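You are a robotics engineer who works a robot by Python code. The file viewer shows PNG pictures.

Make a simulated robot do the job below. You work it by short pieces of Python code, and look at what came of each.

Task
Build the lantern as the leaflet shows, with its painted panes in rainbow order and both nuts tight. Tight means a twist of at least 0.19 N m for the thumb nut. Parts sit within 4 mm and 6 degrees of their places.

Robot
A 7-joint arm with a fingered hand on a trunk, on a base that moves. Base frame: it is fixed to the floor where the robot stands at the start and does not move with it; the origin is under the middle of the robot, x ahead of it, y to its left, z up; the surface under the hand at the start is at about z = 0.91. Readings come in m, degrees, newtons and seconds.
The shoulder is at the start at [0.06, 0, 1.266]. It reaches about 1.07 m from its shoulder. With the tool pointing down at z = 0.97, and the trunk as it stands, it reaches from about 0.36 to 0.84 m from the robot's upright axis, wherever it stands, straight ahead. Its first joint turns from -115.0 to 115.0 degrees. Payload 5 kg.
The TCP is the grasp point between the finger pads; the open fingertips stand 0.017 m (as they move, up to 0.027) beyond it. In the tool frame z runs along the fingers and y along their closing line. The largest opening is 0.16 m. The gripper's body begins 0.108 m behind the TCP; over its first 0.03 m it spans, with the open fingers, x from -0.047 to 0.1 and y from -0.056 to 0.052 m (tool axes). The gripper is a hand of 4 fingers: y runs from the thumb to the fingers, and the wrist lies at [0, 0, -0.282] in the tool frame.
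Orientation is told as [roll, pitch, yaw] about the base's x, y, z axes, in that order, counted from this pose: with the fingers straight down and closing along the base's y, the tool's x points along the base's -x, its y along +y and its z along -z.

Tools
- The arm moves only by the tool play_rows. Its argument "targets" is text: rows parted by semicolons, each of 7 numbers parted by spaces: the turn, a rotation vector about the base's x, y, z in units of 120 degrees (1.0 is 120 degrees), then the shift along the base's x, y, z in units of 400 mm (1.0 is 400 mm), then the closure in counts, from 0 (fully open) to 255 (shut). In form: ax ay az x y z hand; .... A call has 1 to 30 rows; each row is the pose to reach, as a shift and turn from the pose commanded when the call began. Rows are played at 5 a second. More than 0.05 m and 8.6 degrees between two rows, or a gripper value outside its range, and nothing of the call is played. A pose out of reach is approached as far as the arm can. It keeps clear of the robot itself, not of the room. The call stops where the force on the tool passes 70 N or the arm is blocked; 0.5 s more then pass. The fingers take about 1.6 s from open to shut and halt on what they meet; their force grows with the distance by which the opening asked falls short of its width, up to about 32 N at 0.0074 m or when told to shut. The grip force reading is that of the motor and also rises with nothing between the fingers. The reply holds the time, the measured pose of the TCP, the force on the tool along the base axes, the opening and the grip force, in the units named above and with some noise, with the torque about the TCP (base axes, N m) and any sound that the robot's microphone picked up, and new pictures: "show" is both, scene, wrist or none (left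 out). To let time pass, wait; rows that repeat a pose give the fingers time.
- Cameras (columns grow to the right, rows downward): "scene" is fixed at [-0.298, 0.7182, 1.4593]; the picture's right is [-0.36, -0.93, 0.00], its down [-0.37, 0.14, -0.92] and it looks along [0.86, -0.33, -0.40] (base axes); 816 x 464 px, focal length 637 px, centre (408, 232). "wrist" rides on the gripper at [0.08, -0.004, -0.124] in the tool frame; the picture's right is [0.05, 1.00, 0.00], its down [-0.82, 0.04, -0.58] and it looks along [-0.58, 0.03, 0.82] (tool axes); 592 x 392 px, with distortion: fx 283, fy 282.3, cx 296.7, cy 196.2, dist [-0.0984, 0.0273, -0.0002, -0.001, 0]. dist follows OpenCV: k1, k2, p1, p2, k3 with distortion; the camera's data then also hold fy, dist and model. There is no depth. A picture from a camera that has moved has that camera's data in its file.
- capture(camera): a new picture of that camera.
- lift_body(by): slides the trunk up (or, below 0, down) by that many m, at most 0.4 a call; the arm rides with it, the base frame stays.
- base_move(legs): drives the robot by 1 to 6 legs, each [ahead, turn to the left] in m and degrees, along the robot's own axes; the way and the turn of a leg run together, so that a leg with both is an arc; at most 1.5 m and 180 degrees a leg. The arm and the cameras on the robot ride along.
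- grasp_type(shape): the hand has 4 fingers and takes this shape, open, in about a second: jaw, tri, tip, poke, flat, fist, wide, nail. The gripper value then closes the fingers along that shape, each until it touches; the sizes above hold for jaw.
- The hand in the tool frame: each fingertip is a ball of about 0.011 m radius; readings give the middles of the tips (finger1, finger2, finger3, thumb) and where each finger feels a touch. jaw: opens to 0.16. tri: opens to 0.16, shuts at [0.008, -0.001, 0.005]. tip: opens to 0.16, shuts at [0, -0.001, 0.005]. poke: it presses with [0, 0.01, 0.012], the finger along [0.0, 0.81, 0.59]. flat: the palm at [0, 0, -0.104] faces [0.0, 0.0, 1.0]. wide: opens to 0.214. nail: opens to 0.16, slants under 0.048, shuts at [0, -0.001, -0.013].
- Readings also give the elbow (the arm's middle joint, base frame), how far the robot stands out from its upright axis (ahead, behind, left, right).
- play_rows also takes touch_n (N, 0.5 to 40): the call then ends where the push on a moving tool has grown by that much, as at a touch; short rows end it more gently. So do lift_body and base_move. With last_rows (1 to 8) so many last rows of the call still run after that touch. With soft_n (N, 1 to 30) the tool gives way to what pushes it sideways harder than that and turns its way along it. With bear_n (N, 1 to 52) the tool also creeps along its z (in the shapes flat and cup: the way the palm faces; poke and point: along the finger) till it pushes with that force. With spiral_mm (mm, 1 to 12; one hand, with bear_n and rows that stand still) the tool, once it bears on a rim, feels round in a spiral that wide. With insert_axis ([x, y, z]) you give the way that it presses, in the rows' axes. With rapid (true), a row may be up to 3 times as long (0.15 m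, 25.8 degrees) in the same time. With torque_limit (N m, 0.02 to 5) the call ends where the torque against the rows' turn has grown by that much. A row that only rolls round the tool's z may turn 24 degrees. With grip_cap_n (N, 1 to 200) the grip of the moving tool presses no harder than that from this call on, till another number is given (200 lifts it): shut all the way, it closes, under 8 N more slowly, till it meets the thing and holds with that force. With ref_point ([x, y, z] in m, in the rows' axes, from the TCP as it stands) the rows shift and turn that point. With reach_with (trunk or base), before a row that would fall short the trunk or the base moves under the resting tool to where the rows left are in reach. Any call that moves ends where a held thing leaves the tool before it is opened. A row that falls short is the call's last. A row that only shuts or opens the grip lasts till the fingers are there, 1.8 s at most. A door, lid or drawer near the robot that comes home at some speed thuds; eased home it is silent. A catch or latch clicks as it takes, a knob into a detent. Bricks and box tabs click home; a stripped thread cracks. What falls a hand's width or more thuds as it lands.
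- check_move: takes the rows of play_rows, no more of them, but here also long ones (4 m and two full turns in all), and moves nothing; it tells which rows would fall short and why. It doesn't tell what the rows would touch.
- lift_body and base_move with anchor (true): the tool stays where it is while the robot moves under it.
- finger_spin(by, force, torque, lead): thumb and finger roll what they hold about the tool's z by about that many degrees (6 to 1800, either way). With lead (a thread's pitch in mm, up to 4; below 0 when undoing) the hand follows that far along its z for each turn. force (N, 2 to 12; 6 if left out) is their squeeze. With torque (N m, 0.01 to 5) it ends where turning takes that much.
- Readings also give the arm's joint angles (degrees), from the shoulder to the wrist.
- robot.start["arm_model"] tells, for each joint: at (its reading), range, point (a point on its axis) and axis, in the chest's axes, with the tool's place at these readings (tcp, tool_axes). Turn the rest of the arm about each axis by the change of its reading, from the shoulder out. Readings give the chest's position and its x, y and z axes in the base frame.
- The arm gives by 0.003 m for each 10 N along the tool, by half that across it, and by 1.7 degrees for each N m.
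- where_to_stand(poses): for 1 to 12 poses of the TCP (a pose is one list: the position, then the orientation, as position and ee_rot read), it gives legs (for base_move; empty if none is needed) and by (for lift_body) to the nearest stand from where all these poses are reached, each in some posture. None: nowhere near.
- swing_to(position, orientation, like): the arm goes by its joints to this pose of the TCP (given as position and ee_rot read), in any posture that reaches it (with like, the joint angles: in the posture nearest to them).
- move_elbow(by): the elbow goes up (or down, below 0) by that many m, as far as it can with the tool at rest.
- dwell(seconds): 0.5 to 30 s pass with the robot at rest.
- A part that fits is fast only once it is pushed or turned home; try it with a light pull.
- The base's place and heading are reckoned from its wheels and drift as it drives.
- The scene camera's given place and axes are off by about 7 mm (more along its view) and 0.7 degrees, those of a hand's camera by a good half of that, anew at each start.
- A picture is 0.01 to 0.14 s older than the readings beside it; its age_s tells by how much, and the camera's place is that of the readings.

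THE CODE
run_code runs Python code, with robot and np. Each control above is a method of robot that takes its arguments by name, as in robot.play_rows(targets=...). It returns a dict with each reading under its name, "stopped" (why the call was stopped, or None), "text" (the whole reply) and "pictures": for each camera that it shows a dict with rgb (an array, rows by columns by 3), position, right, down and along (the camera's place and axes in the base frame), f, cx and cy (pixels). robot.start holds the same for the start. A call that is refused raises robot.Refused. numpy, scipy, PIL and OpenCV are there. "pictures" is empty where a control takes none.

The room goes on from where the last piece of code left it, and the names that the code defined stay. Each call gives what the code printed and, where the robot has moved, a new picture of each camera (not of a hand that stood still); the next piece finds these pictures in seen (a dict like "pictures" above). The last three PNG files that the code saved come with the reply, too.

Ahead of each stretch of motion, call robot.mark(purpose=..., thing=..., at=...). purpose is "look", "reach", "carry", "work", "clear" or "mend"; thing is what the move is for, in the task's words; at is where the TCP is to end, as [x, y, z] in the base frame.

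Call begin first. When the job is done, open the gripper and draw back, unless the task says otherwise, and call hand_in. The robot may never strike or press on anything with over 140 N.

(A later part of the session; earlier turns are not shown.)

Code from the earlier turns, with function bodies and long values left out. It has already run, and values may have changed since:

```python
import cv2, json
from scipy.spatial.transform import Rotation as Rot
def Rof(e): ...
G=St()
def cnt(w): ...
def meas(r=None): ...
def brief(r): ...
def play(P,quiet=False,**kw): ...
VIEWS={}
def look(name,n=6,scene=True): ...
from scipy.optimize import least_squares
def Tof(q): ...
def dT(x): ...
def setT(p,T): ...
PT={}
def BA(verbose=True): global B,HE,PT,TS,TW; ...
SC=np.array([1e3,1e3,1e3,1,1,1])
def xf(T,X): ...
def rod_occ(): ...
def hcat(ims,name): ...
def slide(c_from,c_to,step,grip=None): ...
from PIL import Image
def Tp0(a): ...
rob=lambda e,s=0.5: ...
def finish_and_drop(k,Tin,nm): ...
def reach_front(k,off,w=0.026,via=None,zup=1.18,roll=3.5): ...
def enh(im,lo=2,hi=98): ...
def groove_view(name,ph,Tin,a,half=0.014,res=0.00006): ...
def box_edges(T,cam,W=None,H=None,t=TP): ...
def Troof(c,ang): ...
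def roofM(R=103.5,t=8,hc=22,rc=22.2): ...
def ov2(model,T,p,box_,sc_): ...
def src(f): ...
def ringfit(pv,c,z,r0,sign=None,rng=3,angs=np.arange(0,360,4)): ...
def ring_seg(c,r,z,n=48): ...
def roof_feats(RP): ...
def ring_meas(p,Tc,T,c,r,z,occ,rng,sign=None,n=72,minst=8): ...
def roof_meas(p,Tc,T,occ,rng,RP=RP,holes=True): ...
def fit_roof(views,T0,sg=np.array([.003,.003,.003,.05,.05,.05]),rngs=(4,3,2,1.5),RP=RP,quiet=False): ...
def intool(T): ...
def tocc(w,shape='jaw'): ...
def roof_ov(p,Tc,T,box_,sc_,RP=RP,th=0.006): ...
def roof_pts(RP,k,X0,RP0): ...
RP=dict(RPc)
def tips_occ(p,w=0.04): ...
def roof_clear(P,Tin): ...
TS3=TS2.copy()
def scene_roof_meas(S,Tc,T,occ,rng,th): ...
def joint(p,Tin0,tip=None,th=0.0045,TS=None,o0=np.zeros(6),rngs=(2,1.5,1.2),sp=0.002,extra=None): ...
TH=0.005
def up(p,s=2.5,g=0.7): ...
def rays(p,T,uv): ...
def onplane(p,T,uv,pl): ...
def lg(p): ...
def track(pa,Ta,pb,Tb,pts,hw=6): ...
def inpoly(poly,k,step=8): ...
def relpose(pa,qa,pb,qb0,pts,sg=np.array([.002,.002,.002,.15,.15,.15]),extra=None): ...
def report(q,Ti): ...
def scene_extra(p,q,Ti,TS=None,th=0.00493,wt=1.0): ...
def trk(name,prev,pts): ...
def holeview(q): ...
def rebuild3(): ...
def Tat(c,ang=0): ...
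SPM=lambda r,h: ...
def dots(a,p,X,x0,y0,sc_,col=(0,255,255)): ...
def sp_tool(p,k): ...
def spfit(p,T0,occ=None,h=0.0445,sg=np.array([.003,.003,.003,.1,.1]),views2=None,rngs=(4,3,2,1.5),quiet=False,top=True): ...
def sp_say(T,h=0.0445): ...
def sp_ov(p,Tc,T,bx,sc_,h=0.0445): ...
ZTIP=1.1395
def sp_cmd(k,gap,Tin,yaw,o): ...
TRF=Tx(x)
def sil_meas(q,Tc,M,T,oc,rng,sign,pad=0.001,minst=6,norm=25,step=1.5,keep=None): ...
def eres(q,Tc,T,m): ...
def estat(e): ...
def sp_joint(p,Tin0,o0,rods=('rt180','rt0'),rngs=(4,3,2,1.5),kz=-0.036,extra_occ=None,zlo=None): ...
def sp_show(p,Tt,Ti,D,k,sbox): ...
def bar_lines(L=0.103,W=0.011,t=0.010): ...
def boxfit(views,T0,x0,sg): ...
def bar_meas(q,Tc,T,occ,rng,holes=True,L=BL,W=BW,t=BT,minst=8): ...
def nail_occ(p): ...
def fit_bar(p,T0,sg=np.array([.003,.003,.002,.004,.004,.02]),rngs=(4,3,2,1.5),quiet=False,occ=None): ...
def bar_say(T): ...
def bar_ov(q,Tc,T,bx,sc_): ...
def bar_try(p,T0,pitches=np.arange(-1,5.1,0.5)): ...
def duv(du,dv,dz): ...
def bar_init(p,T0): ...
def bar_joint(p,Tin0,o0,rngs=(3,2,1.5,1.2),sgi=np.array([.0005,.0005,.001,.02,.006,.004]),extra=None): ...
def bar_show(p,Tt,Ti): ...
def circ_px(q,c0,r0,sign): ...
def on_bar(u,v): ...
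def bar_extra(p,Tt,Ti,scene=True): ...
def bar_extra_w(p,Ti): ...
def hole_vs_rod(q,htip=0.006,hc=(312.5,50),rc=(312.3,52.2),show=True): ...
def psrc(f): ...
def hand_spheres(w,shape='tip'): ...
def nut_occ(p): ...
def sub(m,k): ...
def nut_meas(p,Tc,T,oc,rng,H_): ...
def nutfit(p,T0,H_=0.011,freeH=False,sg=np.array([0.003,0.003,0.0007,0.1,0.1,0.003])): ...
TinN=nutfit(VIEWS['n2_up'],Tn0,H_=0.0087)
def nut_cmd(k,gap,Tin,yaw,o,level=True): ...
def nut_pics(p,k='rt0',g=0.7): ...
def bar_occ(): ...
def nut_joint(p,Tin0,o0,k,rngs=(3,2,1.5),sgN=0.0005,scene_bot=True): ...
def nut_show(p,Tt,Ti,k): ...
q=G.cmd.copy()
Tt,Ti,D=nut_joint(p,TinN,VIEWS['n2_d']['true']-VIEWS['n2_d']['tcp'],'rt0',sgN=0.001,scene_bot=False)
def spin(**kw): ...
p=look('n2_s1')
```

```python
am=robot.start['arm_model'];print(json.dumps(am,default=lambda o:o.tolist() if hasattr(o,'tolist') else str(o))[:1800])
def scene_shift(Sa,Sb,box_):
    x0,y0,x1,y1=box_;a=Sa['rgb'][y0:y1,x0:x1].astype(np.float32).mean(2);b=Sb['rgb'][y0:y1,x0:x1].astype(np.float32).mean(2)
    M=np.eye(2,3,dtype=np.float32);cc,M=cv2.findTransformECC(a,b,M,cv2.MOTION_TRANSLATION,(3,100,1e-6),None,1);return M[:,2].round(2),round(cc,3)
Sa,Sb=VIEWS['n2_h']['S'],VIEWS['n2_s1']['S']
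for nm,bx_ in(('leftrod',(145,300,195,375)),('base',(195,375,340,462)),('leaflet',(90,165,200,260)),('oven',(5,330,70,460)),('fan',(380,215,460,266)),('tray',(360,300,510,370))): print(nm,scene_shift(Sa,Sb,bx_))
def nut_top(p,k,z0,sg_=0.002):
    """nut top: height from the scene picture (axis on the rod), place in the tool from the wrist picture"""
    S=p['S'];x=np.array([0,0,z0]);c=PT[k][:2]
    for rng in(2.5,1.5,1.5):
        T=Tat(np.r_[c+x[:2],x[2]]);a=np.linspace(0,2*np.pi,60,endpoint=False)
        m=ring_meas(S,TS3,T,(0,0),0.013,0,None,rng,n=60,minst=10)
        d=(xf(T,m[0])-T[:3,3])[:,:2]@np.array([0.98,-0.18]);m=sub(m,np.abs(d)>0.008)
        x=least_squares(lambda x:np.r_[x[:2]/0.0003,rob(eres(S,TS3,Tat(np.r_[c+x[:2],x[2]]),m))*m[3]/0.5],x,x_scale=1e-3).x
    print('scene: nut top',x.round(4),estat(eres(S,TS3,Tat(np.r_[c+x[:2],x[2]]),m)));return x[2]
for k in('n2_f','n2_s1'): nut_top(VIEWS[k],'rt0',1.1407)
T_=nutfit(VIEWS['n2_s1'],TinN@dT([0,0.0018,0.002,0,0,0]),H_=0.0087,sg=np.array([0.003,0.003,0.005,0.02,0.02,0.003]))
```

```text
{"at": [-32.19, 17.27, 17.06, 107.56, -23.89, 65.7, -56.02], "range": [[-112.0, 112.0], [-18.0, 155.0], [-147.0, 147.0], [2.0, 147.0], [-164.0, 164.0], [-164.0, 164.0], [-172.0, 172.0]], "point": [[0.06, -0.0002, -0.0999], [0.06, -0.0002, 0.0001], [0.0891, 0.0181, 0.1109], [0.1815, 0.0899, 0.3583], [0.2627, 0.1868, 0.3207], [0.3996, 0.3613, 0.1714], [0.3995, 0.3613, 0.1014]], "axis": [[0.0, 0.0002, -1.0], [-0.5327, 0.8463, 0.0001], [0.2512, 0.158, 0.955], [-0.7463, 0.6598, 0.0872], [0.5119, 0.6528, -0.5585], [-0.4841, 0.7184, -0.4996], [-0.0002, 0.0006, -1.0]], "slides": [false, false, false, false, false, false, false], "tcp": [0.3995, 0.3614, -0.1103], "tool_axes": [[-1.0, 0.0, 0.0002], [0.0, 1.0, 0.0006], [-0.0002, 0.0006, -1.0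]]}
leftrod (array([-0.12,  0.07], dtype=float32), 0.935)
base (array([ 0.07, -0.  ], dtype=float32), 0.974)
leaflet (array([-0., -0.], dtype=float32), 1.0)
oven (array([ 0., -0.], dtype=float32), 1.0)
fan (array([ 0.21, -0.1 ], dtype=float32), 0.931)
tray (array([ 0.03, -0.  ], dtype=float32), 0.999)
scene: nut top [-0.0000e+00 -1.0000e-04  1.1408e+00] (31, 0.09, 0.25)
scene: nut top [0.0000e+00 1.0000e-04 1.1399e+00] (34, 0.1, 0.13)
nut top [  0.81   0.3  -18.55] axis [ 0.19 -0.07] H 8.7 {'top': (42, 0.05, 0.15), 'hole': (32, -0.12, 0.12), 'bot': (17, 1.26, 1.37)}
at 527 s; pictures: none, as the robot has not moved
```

```python
G.cmd[3:]=[0,0,-242.5]
def roll_rows(dpsi,grip,dz=0,dxy=(0,0),maxs=23.5,ease=True):
    """pure turn about the vertical through the TCP; grip may be a list per row"""
    n=int(np.ceil(abs(dpsi)/maxs+(0.5 if ease else 0)));w=np.ones(n)
    if ease and n>2: w[-1]=0.5
    f=np.cumsum(w)/w.sum();g=np.broadcast_to(grip,(n,))
    return np.array([np.r_[G.cmd[:3]+np.r_[dxy,dz]*a,G.cmd[3:5],G.cmd[5]+dpsi*a,g[i]] for i,a in enumerate(f)])
def zplay(P,quiet=False,**kw):
    """like play, with the turn given unwrapped"""
    P=np.atleast_2d(P);rows=';'.join('0 0 %.5f %.5f %.5f %.5f %.1f'%((q[5]-G.cmd[5])/120,*((q[:3]-G.cmd[:3])/0.4),q[6]) for q in P)
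    r=robot.play_rows(targets=rows,show='none',**kw);G.last=r;G.cmd=P[-1,:6].copy();G.grip=P[-1,6];G.log.append((P,kw,r))
    if r['stopped']: G.cmd=meas(r);G.cmd[3:5]=0
    if not quiet: brief(r);print('    elbow',r['elbow'])
    return r
OPN=cnt(0.0325)
r=zplay(roll_rows(228,OPN))
p=look('n2_r1');nut_pics(p)
T_=nutfit(p,TinN@dT([0,0.001,0.002,0,0,0]),H_=0.0087,sg=np.array([0.003,0.003,0.0003,0.02,0.02,0.003]))
```

```text
time 529.5 | position [0.4173, 0.5833, 1.1206] | ee_rot [-0.3, 0.2, -14.0] | force [-2.0, -1.5, 0.3] | torque [-0.03, 0.0, 0.01] | grip_width 0.0322 | finger_force 0.3 | stop None
    fingertips: [[0.0297, 0.1241, -0.0154], [0.0006, 0.0276, -0.0113], [-0.0298, 0.1248, -0.0152], [-0.0004, -0.0298, -0.0145]]
    touch: [-, -, -, [0.0028, -0.0188, -0.0141]]
    joint angles: [-44.3, 28.5, -31.4, 99.6, -1.0, 66.8, -51.3]
    joints allow a turn about the tool's z of: [310.0, -140.0]
    elbow [0.1685, 0.3362, 1.5883]
nut top [  1.53  -1.15 -17.18] axis [-0.73  0.55] H 8.7 {'top': (27, -0.1, 1.03), 'hole': (5, -0.08, 0.25)}
at 530 s; pictures: scene, wrist, a.png, b.png
```

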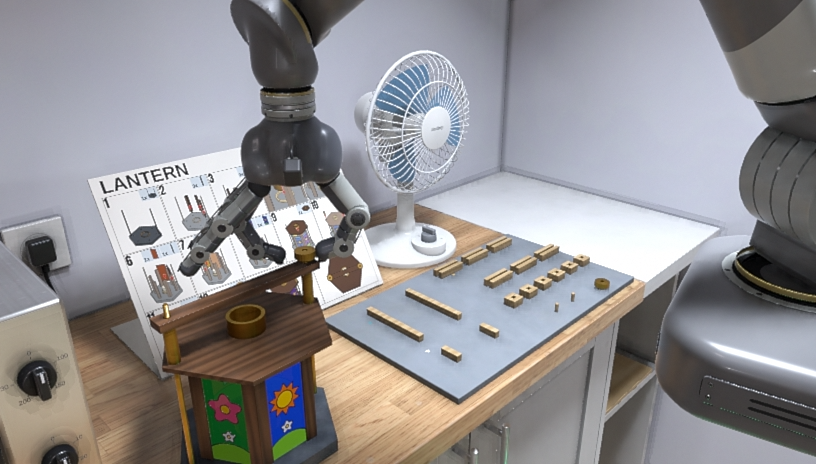

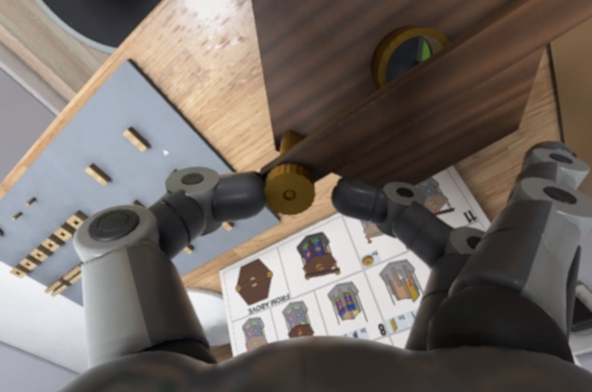

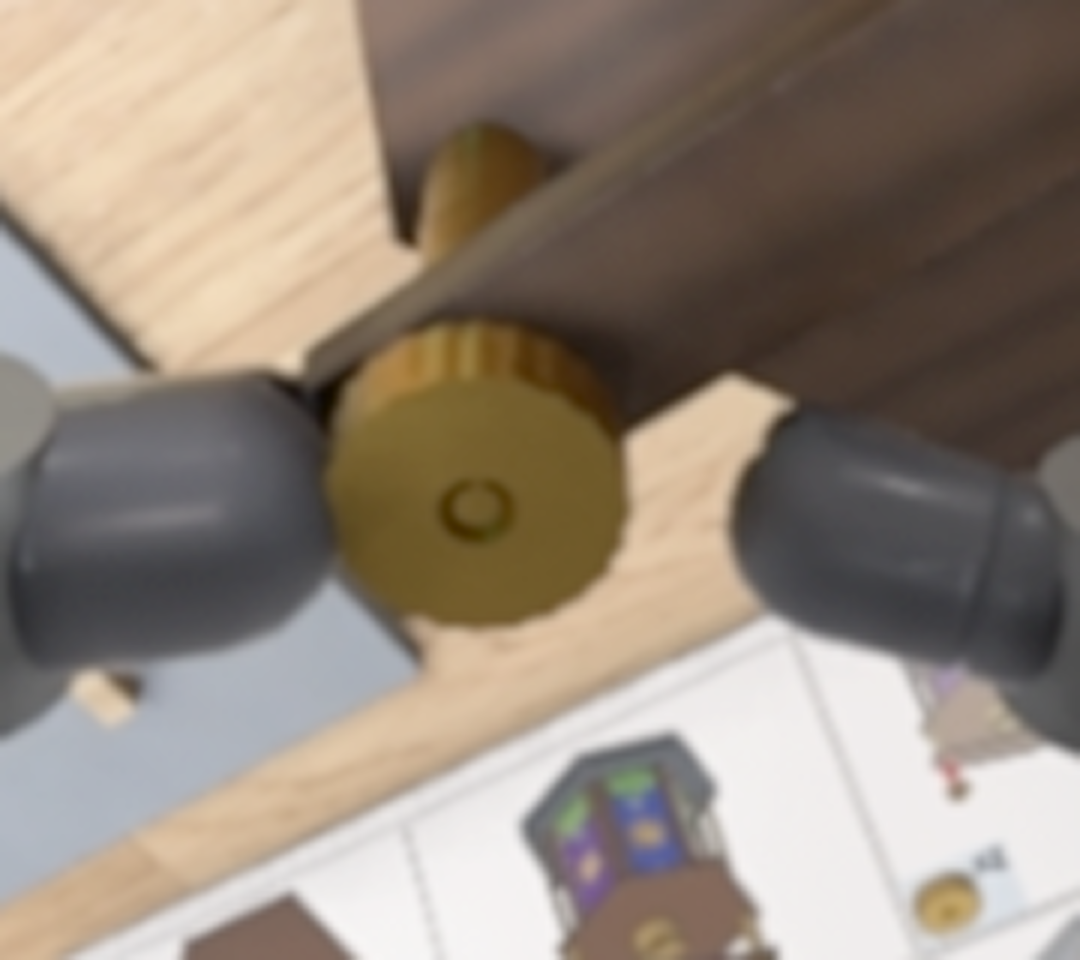

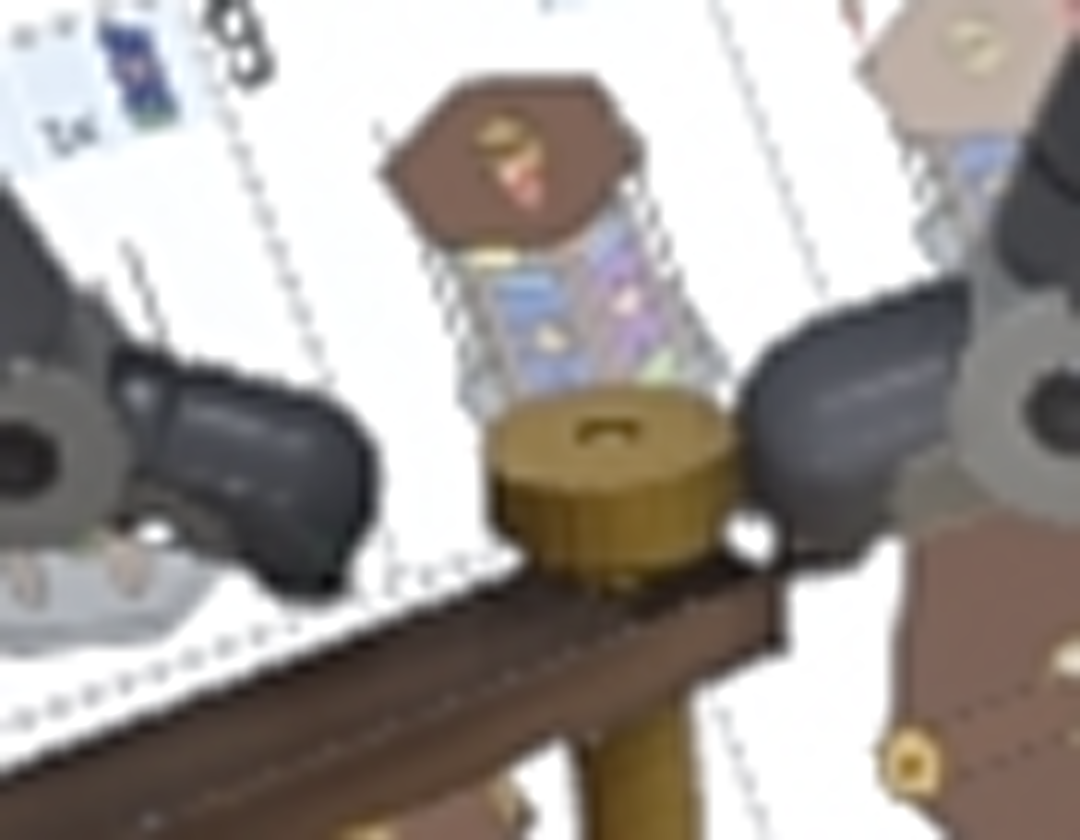

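```python
Sa,Sb=VIEWS['n2_s1']['S'],VIEWS['n2_r1']['S']
A=Sa['rgb'][240:464,130:360].astype(np.uint8);B_=Sb['rgb'][240:464,130:360].astype(np.uint8)
hcat([cv2.resize(a,None,fx=4,fy=4,interpolation=cv2.INTER_CUBIC) for a in(A,B_)],'a.png')
M_=np.dstack([A.mean(2),B_.mean(2),B_.mean(2)]).astype(np.uint8);Image.fromarray(cv2.resize(M_,None,fx=5,fy=5,interpolation=cv2.INTER_CUBIC)).save('b.png')
Image.fromarray(cv2.resize(p['rgb'].astype(np.uint8),None,fx=2,fy=2,interpolation=cv2.INTER_CUBIC)).save('c.png')
print(G.last['text'])
```

```text
time: 529.5
position: [0.4173, 0.5833, 1.1206]
ee_rot: [-0.3, 0.2, -14.0]
force: [-2.0, -1.5, 0.3]
torque: [-0.03, 0.0, 0.01]
grip_width: 0.0322
finger_force: 0.3
shape: nail
fingertips: [[0.0297, 0.1241, -0.0154], [0.0006, 0.0276, -0.0113], [-0.0298, 0.1248, -0.0152], [-0.0004, -0.0298, -0.0145]]
touch: [-, -, -, [0.0028, -0.0188, -0.0141]]
joint angles: [-44.3, 28.5, -31.4, 99.6, -1.0, 66.8, -51.3]
elbow: [0.1685, 0.3362, 1.5883]
joints allow a turn about the tool's z of: [310.0, -140.0]
trunk travel left (down, up): [-0.873, 0.117]
robot x, y, heading: [0.063, 0.0944, 36.5]
stands out: [0.706, 0.302, 0.345, 0.345]
chest position: [0.0669, 0.0944, 1.2633]
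chest axes: [[0.8049, 0.5934, 0.0], [-0.5934, 0.8049, 0.0], [0.0, 0.0, 1.0]]
at 530 s; pictures: a.png, b.png, c.png
```

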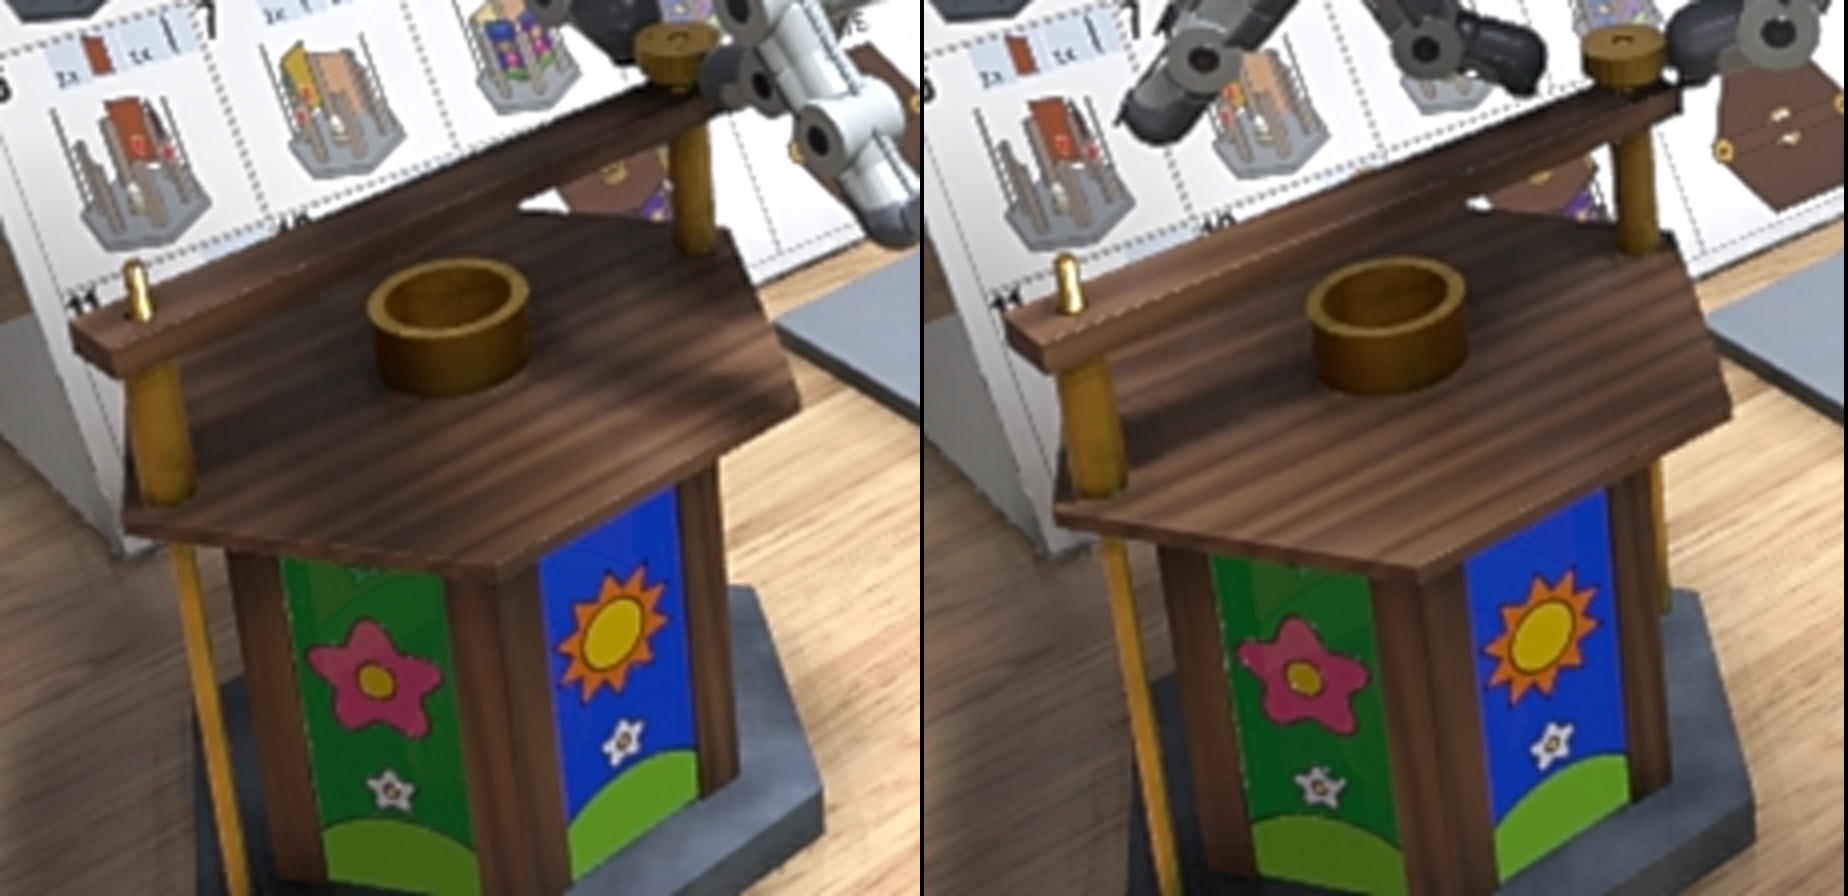

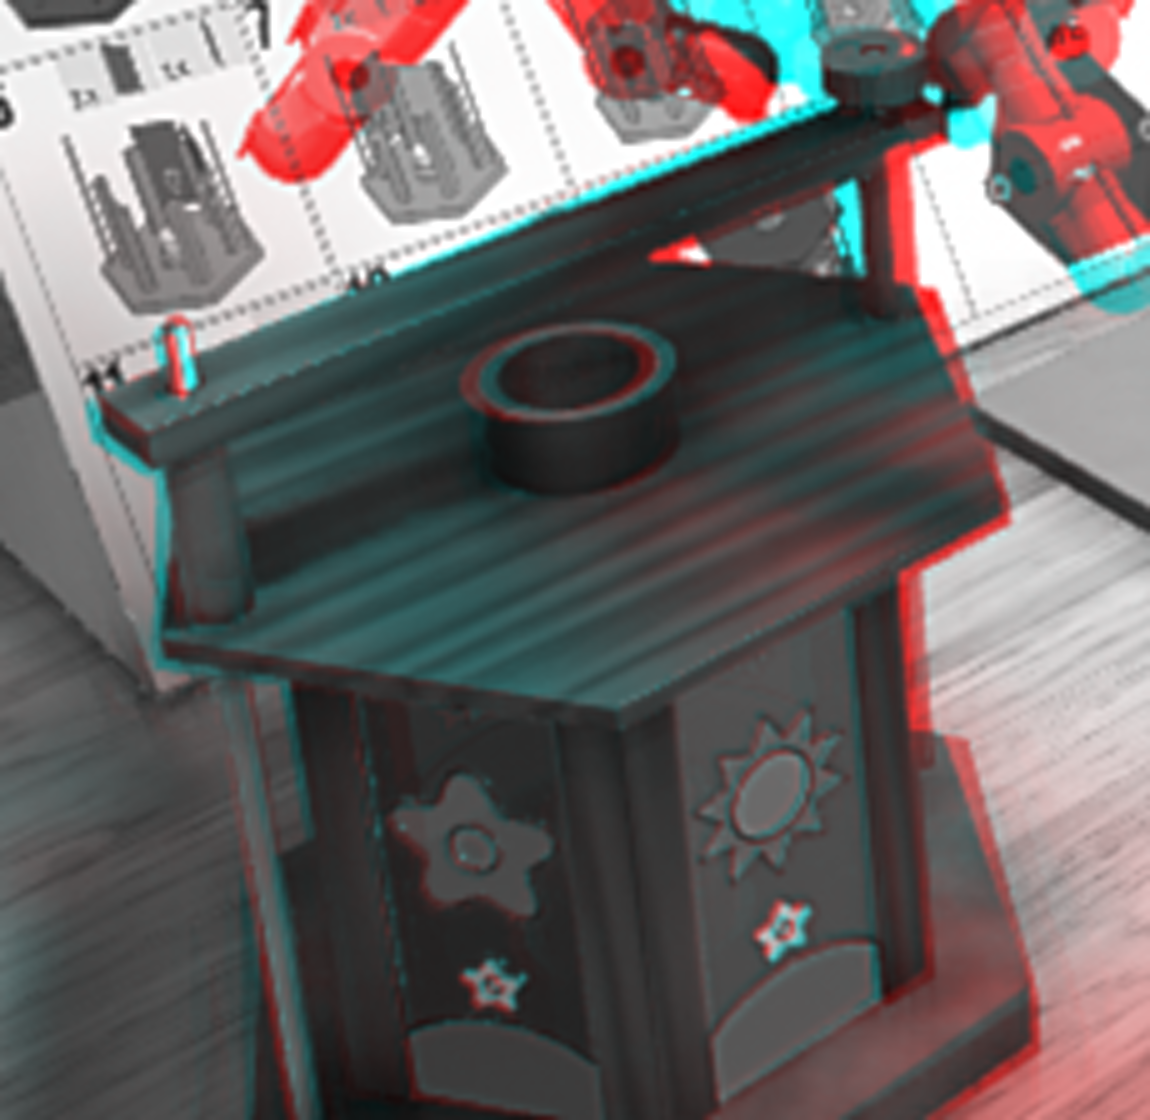

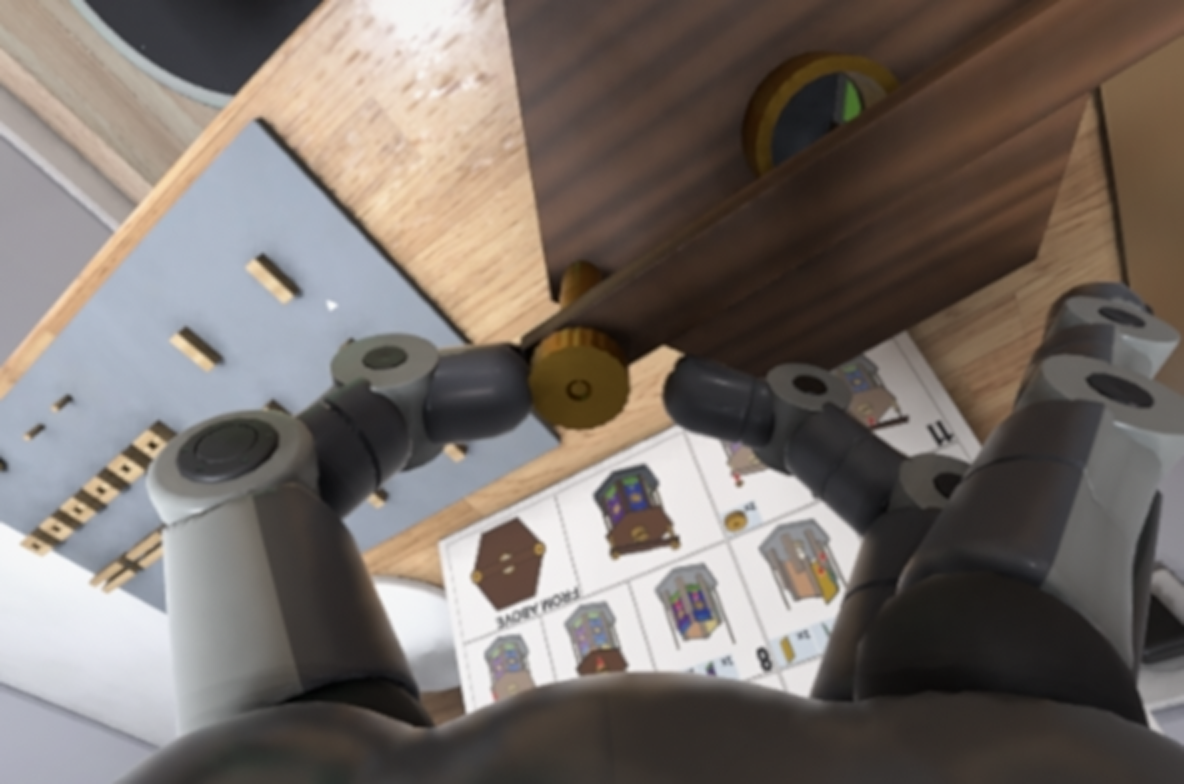

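```python
TRF0=TRF.copy();RT0={k:PT[k].copy() for k in('rt0','rt180')};CL0=TRF0[:3,3].copy()
def Tshift(x):
    T=np.eye(4);T[:3,:3]=Rot.from_euler('z',x[2]).as_matrix();T[:3,3]=CL0+np.r_[x[:2],0]-T[:3,:3]@CL0;return T
LS=np.array([-0.001,-0.0035,np.radians(-3)]);NZ={'rt0':1.1399,'rt180':None}
def set_lantern(x):
    global TRF,LS
    LS=np.array(x[:3]);T=Tshift(LS);TRF=T@TRF0
    for k in RT0: PT[k]=xf(T,RT0[k][None])[0]
def lan_fit(p,k,rngs=(4,2.5,1.5),o0=np.array([0.0006,0.0005,0.001,0,0,0]),show=True):
    """lantern shift, tool pose and the height of the nut on rod k, from both cameras"""
    S=p['S'];q0=p['tcp']+o0;x=np.zeros(10);sg=np.r_[[0.0015]*2,0.001,[0.15]*3,0.004,0.004,0.05,0.002];oct_=nail_occ(p)
    def F(x):
        Ts=Tshift(LS+x[6:9]);return Tof(q0+x[:6]),Ts@TRF0,Ts@Tat(np.r_[RT0[k][:2],NZ[k]+x[9]]),Ts
    for rng in rngs:
        Tt,Tr,Tn,Ts=F(x);Tc=Tt@HE;D=[]
        hw=np.c_[xf(Tt,oct_[:,:3]),oct_[:,3]+0.002]
        lo=np.vstack([bar_occ0,rod_occ()]+[[np.r_[RT0[j][:2],z,0.008] for z in np.arange(1.07,1.115,0.005)] for j in RT0]+[[np.r_[RT0[j][:2],NZ[j]-0.004,0.015]] for j in RT0 if NZ[j]]);lo=np.c_[xf(Ts,lo[:,:3]),lo[:,3]]
        for n,m in roof_meas(p,Tc,Tr,np.vstack([hw,lo]),rng,RP,holes=False).items(): D.append((n,'w','r',m))
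        for n,m in scene_roof_meas(S,TS3,Tr,np.vstack([hw,lo]),rng,TH).items(): D.append(('s'+n,'s','r',m))
        D.append(('sro','s','r',ring_meas(S,TS3,Tr,(0,0),RP['ro'],RP['hc'],hw,min(rng,2.5))))
        m=ring_meas(p,Tc,Tn,(0,0),0.013,0,None,rng,n=72,minst=6);d=xf(np.linalg.inv(Tt)@Tn,m[0])-(np.linalg.inv(Tt)@Tn)[:3,3]
        D.append(('n','w','n',sub(m,np.abs(d[:,0])>0.006)))
        m=ring_meas(S,TS3,Tn,(0,0),0.013,0,hw-[0,0,0,0.003],min(rng,2),n=60,minst=10)
        if m is not None:
            d=(xf(Tn,m[0])-Tn[:3,3])[:,:2]@np.array([0.98,-0.18]);D.append(('sn','s','n',sub(m,d>-0.002) if k=='x' else m))
        D=[d for d in D if d[3] is not None]
        def res(x,det=False):
            Tt,Tr,Tn,Ts=F(x);E=[eres(p if c=='w' else S,Tt@HE if c=='w' else TS3,Tr if f=='r' else Tn,m) for n,c,f,m in D]
            if det: return {d[0]:estat(e) for d,e in zip(D,E)}
            return np.concatenate([x/sg]+[rob(e)*d[3][3]/(0.6 if d[2]=='n' else 1.0) for d,e in zip(D,E)])
        x=least_squares(res,x,x_scale=sg).x
    Tt,Tr,Tn,Ts=F(x);set_lantern(LS+x[6:9]);NZ[k]+=x[9];Ti=np.linalg.inv(Tt)@Tn
    p['true']=q0+x[:6];p['nut']=Ti[:3,3]
    print('lantern shift mm/deg',(LS[:2]*1e3).round(2),np.degrees(LS[2]).round(2),'nut top z %.4f'%NZ[k],'nut in tool',(Ti[:3,3]*1e3).round(2),'true-tcp',((o0+x[:6])*SC).round(2))
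    if show:
        print('  ',res(x,True))
        an=np.linspace(0,2*np.pi,36,endpoint=False);ring=lambda r,z:np.c_[r*np.cos(an),r*np.sin(an),np.full(36,z)]
        a6=np.radians(np.arange(0,361,60));H=np.c_[RP['R']*np.cos(a6),RP['R']*np.sin(a6),0*a6];Hs=np.vstack([H[i]+(H[i+1]-H[i])*np.linspace(0,1,15)[:,None] for i in range(6)])
        X=np.vstack([xf(Tn,ring(0.013,0)),xf(Tr,Hs),xf(Tr,ring(RP['ro'],RP['hc']))]+[np.r_[PT[j][:2],ZTIP][None] for j in RT0])
        a=cv2.resize((255*(p['rgb'][20:300,150:480]/255.)**0.7).astype(np.uint8),None,fx=3,fy=3,interpolation=cv2.INTER_CUBIC);dots(a,setT(p,Tt@HE),X,150,20,3)
        b=cv2.resize((255*(S['rgb'][230:398,145:345]/255.)**0.8).astype(np.uint8),None,fx=5,fy=5,interpolation=cv2.INTER_CUBIC);dots(b,setT(S,TS3),X,145,230,5);hcat([a,b],'c.png')
    return Tt,Ti
bar_occ0=bar_occ();print(TH)
LS=np.zeros(3);lan_fit(VIEWS['n2_s1'],'rt0')
LS=np.array([-0.001,-0.0035,np.radians(-3)]);Tt,Ti=lan_fit(VIEWS['n2_r1'],'rt0');Tt,Ti=lan_fit(VIEWS['n2_r1'],'rt0')
```

```text
0.005
lantern shift mm/deg [-0.04  0.43] 0.06 nut top z 1.1399 nut in tool [ 1.000e-02  3.400e-01 -1.762e+01] true-tcp [ 1.85  1.78  0.41 -0.01  0.03 -0.02]
   {'e0': (27, -0.41, 0.49), 'e2': (2, -0.75, 0.75), 'e4': (8, -0.17, 0.23), 'e5': (31, 0.48, 0.48), 'ro': (29, -0.01, 0.33), 'ri': (4, 0.43, 0.43), 'st0': (10, 0.15, 0.18), 'st2': (4, -1.14, 1.14), 'st3': (26, -0.2, 0.28), 'sb3': (34, -0.2, 0.28), 'st4': (27, 0.04, 0.07), 'sb4': (33, -0.18, 0.22), 'st5': (13, 0.14, 0.19), 'sro': (72, -0.1, 0.23), 'n': (50, -0.31, 0.64), 'sn': (38, 0.11, 0.13)}
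lantern shift mm/deg [-0.52 -3.38] -2.35 nut top z 1.1398 nut in tool [  3.58  -5.26 -17.12] true-tcp [ 1.83  0.92  2.06 -0.   -0.14 -0.08]
   {'e1': (11, -1.11, 1.11), 'e5': (62, 0.1, 0.45), 'ro': (31, -0.7, 0.7), 'ri': (29, -1.1, 1.1), 'st0': (10, -0.19, 0.19), 'st2': (3, -0.03, 0.11), 'st3': (32, -0.02, 0.18), 'sb3': (34, 0.41, 0.42), 'st4': (28, 0.15, 0.15), 'sb4': (33, 0.08, 0.21), 'st5': (13, -0.17, 0.42), 'sro': (72, 0.11, 0.35), 'n': (48, -0.52, 1.8), 'sn': (54, 0.21, 0.44)}
lantern shift mm/deg [-0.51 -3.38] -2.35 nut top z 1.1398 nut in tool [  3.57  -5.26 -17.12] true-tcp [ 1.83  0.92  2.06 -0.   -0.14 -0.08]
   {'e1': (11, -0.55, 0.55), 'e5': (62, -0.12, 0.12), 'ro': (31, -0.05, 0.16), 'ri': (29, -0.38, 0.38), 'st0': (10, -0.01, 0.11), 'st2': (3, -0.32, 0.32), 'st3': (32, -0.25, 0.25), 'sb3': (34, 0.07, 0.18), 'st4': (28, -0.07, 0.08), 'sb4': (33, -0.28, 0.29), 'st5': (13, -0.43, 0.51), 'sro': (72, 0.03, 0.17), 'n': (48, 0.07, 0.23), 'sn': (54, 0.08, 0.13)}
at 530 s; pictures: c.png
```

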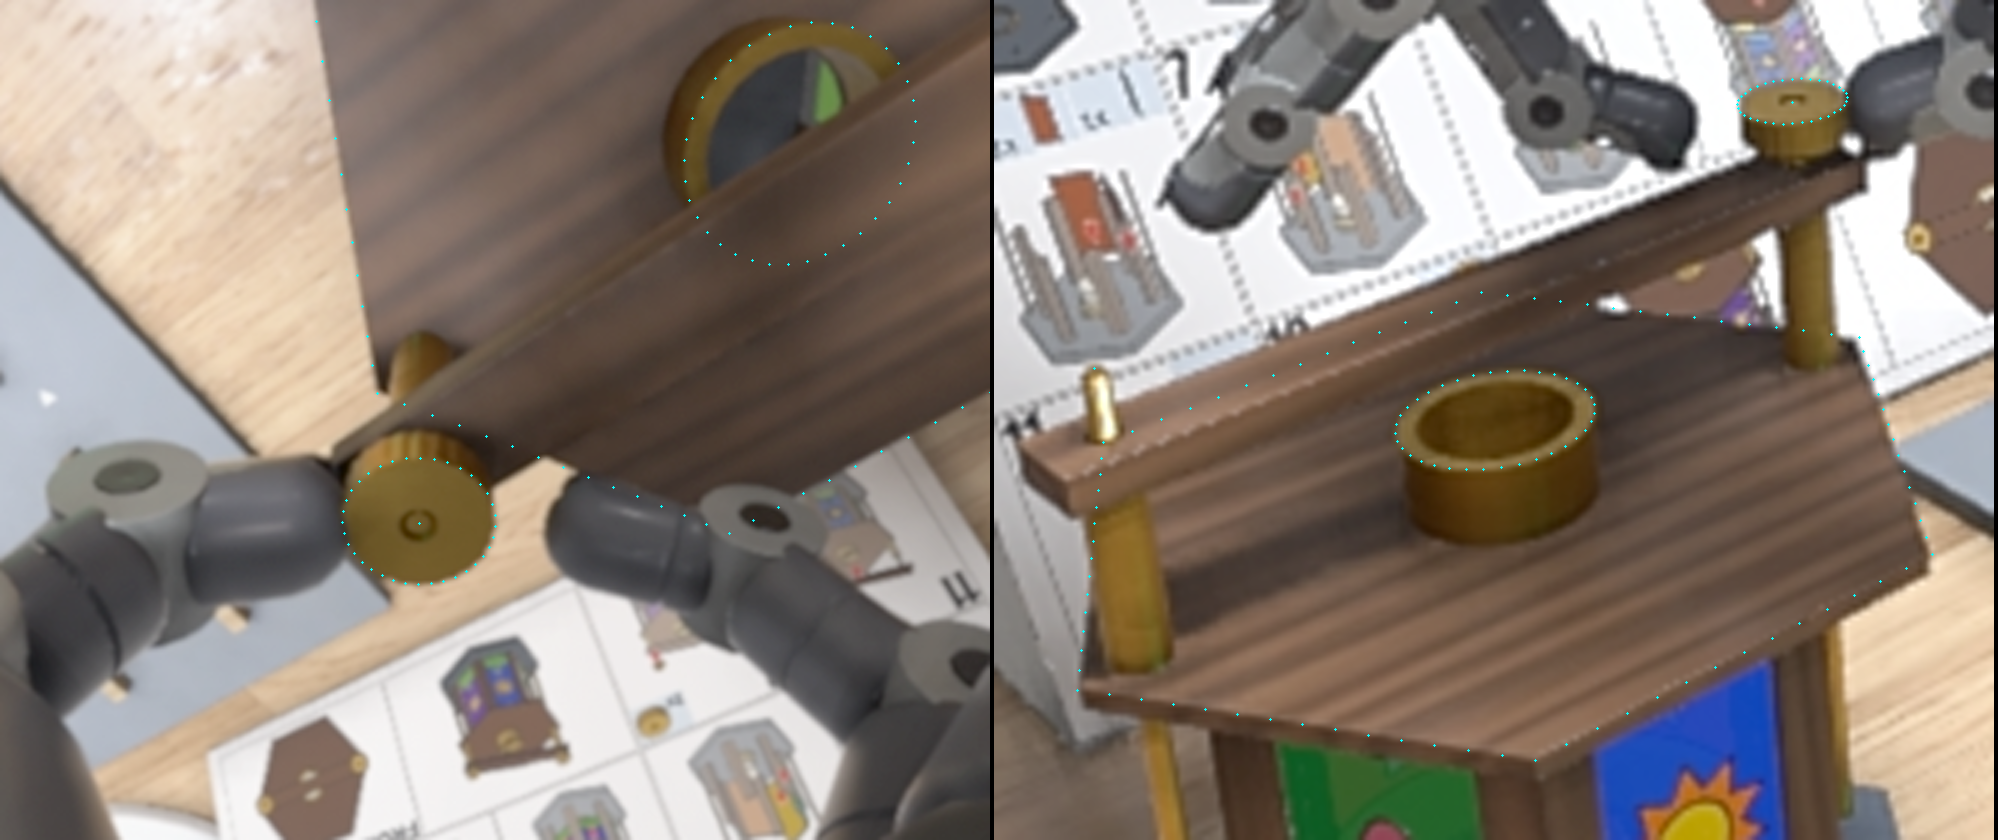

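```python
robot.mark(purpose='mend',thing='thumb nut',at=[float(PT['rt0'][0]),float(PT['rt0'][1]),1.121])
def centre_xy(p,gain=1.0,y0=-0.0003):
    d=Rof([0,0,p['tcp'][5]])@np.r_[p['nut'][0],p['nut'][1]-y0,0];return d[:2]*gain
d=centre_xy(p,0.9);print(d)
q=G.cmd.copy();q[:2]+=d
r=zplay(slide(G.cmd,q,0.004))
p=look('n2_r2');Tt,Ti=lan_fit(p,'rt0',show=False);nut_pics(p)
```

```text
[-0.00419888 -0.003552  ]
time 530.4 | position [0.4131, 0.582, 1.1218] | ee_rot [-0.3, 0.1, -14.5] | force [0.2, 0.1, 0.3] | torque [-0.02, 0.01, -0.01] | grip_width 0.0321 | finger_force 0.0 | stop None
    fingertips: [[0.0297, 0.1241, -0.0154], [0.0006, 0.0276, -0.0113], [-0.0298, 0.1248, -0.0152], [-0.0001, -0.0282, -0.0137]]
    joint angles: [-44.9, 27.8, -31.6, 100.6, -1.1, 66.4, -50.5]
    joints allow a turn about the tool's z of: [310.0, -140.0]
    elbow [0.1662, 0.3348, 1.5893]
lantern shift mm/deg [-0.49 -3.36] -2.41 nut top z 1.1398 nut in tool [ -0.57  -1.4  -16.59] true-tcp [ 1.04 -0.54  1.4  -0.03 -0.1  -0.04]
at 530 s; pictures: scene, wrist, a.png, b.png
```

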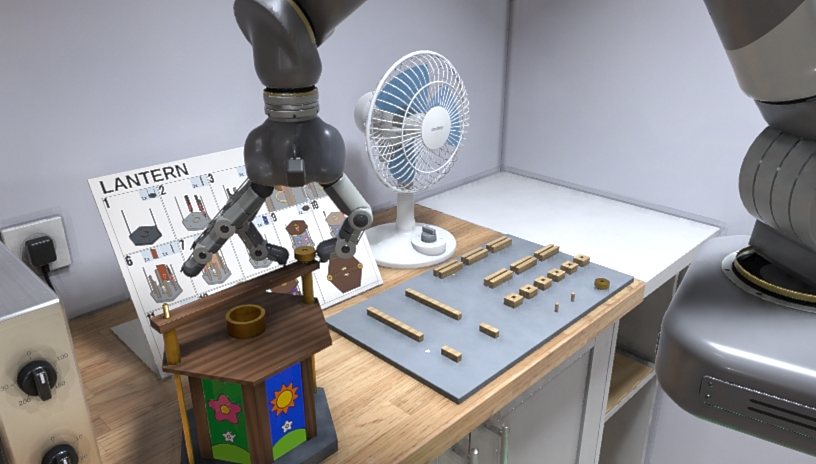

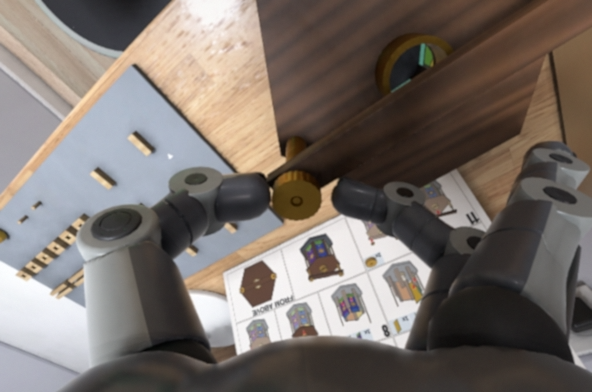

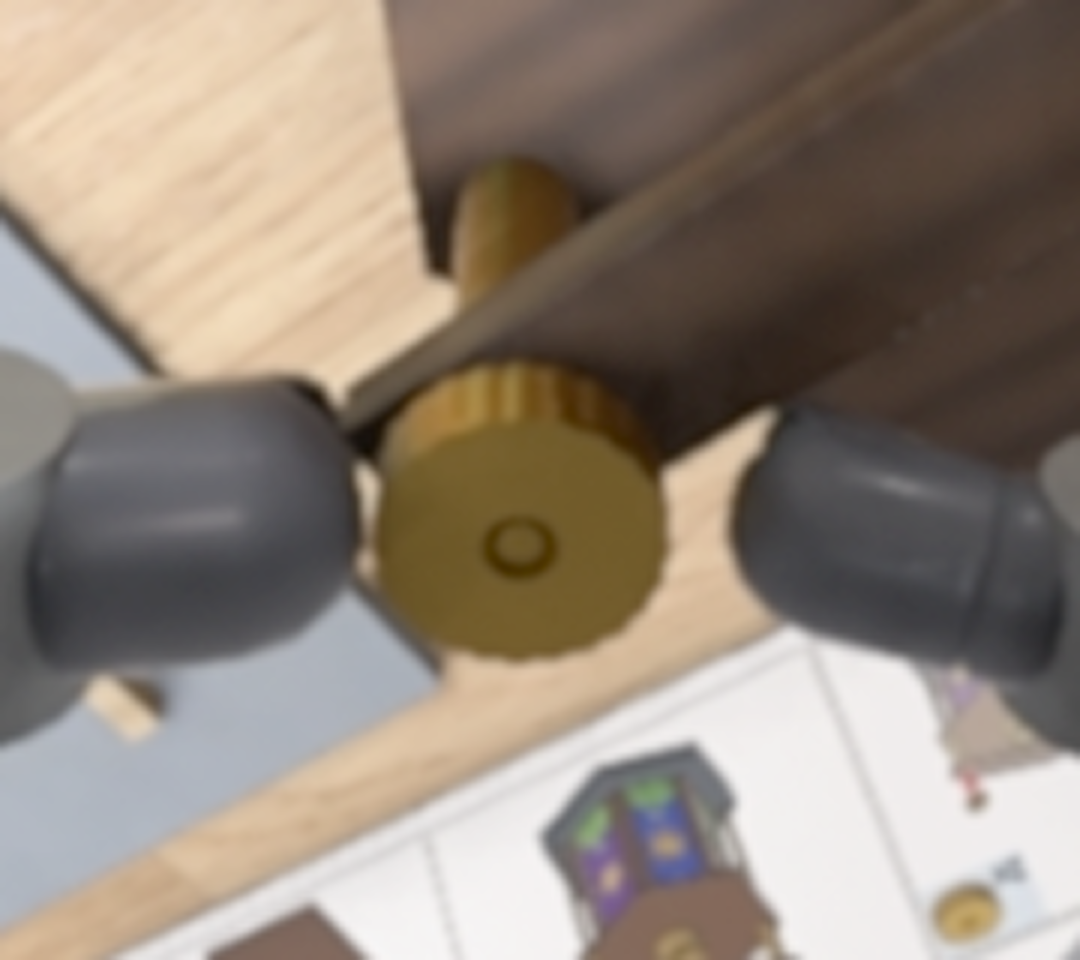

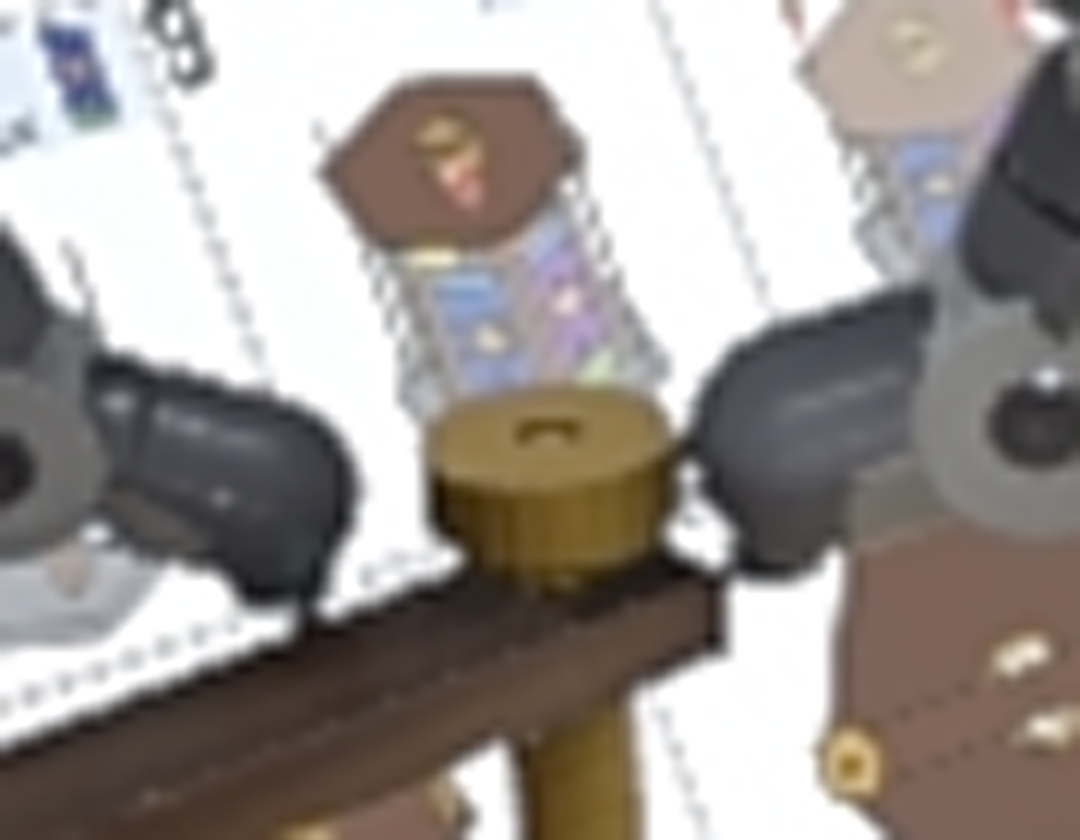

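```python
robot.mark(purpose='work',thing='thumb nut',at=[float(PT['rt0'][0]),float(PT['rt0'][1]),1.121])
d=centre_xy(p,0.8,0);q=G.cmd.copy();q[:2]+=d
r=zplay([np.r_[q,255]]*4,grip_cap_n=5)
p=look('n2_r3');Tt,Ti=lan_fit(p,'rt0',show=False);nut_pics(p)
```

```text
time 531.7 | position [0.4136, 0.5801, 1.1231] | ee_rot [-0.4, 0.1, -14.5] | force [-0.9, 0.3, -0.1] | torque [-0.02, -0.04, -0.01] | grip_width 0.0215 | finger_force 4.7 | stop None
    mean force: [-0.31, 0.57, 0.16]
    fingertips: [[0.0308, 0.1122, -0.0044], [-0.0005, 0.0195, -0.0117], [-0.0292, 0.113, -0.0059], [0.0004, -0.0256, -0.0143]]
    touch: [-, [0.0007, 0.0118, -0.012], -, [-0.0002, -0.0137, -0.013]]
    joint angles: [-44.8, 27.8, -31.6, 100.7, -1.1, 66.4, -50.6]
    joints allow a turn about the tool's z of: [310.0, -140.0]
    elbow [0.1662, 0.3348, 1.5893]
lantern shift mm/deg [-0.48 -3.23] -2.31 nut top z 1.1398 nut in tool [ -0.1   -0.39 -16.69] true-tcp [ 0.89  0.44  0.05 -0.01 -0.09 -0.02]
at 532 s; pictures: scene, wrist, a.png, b.png
```

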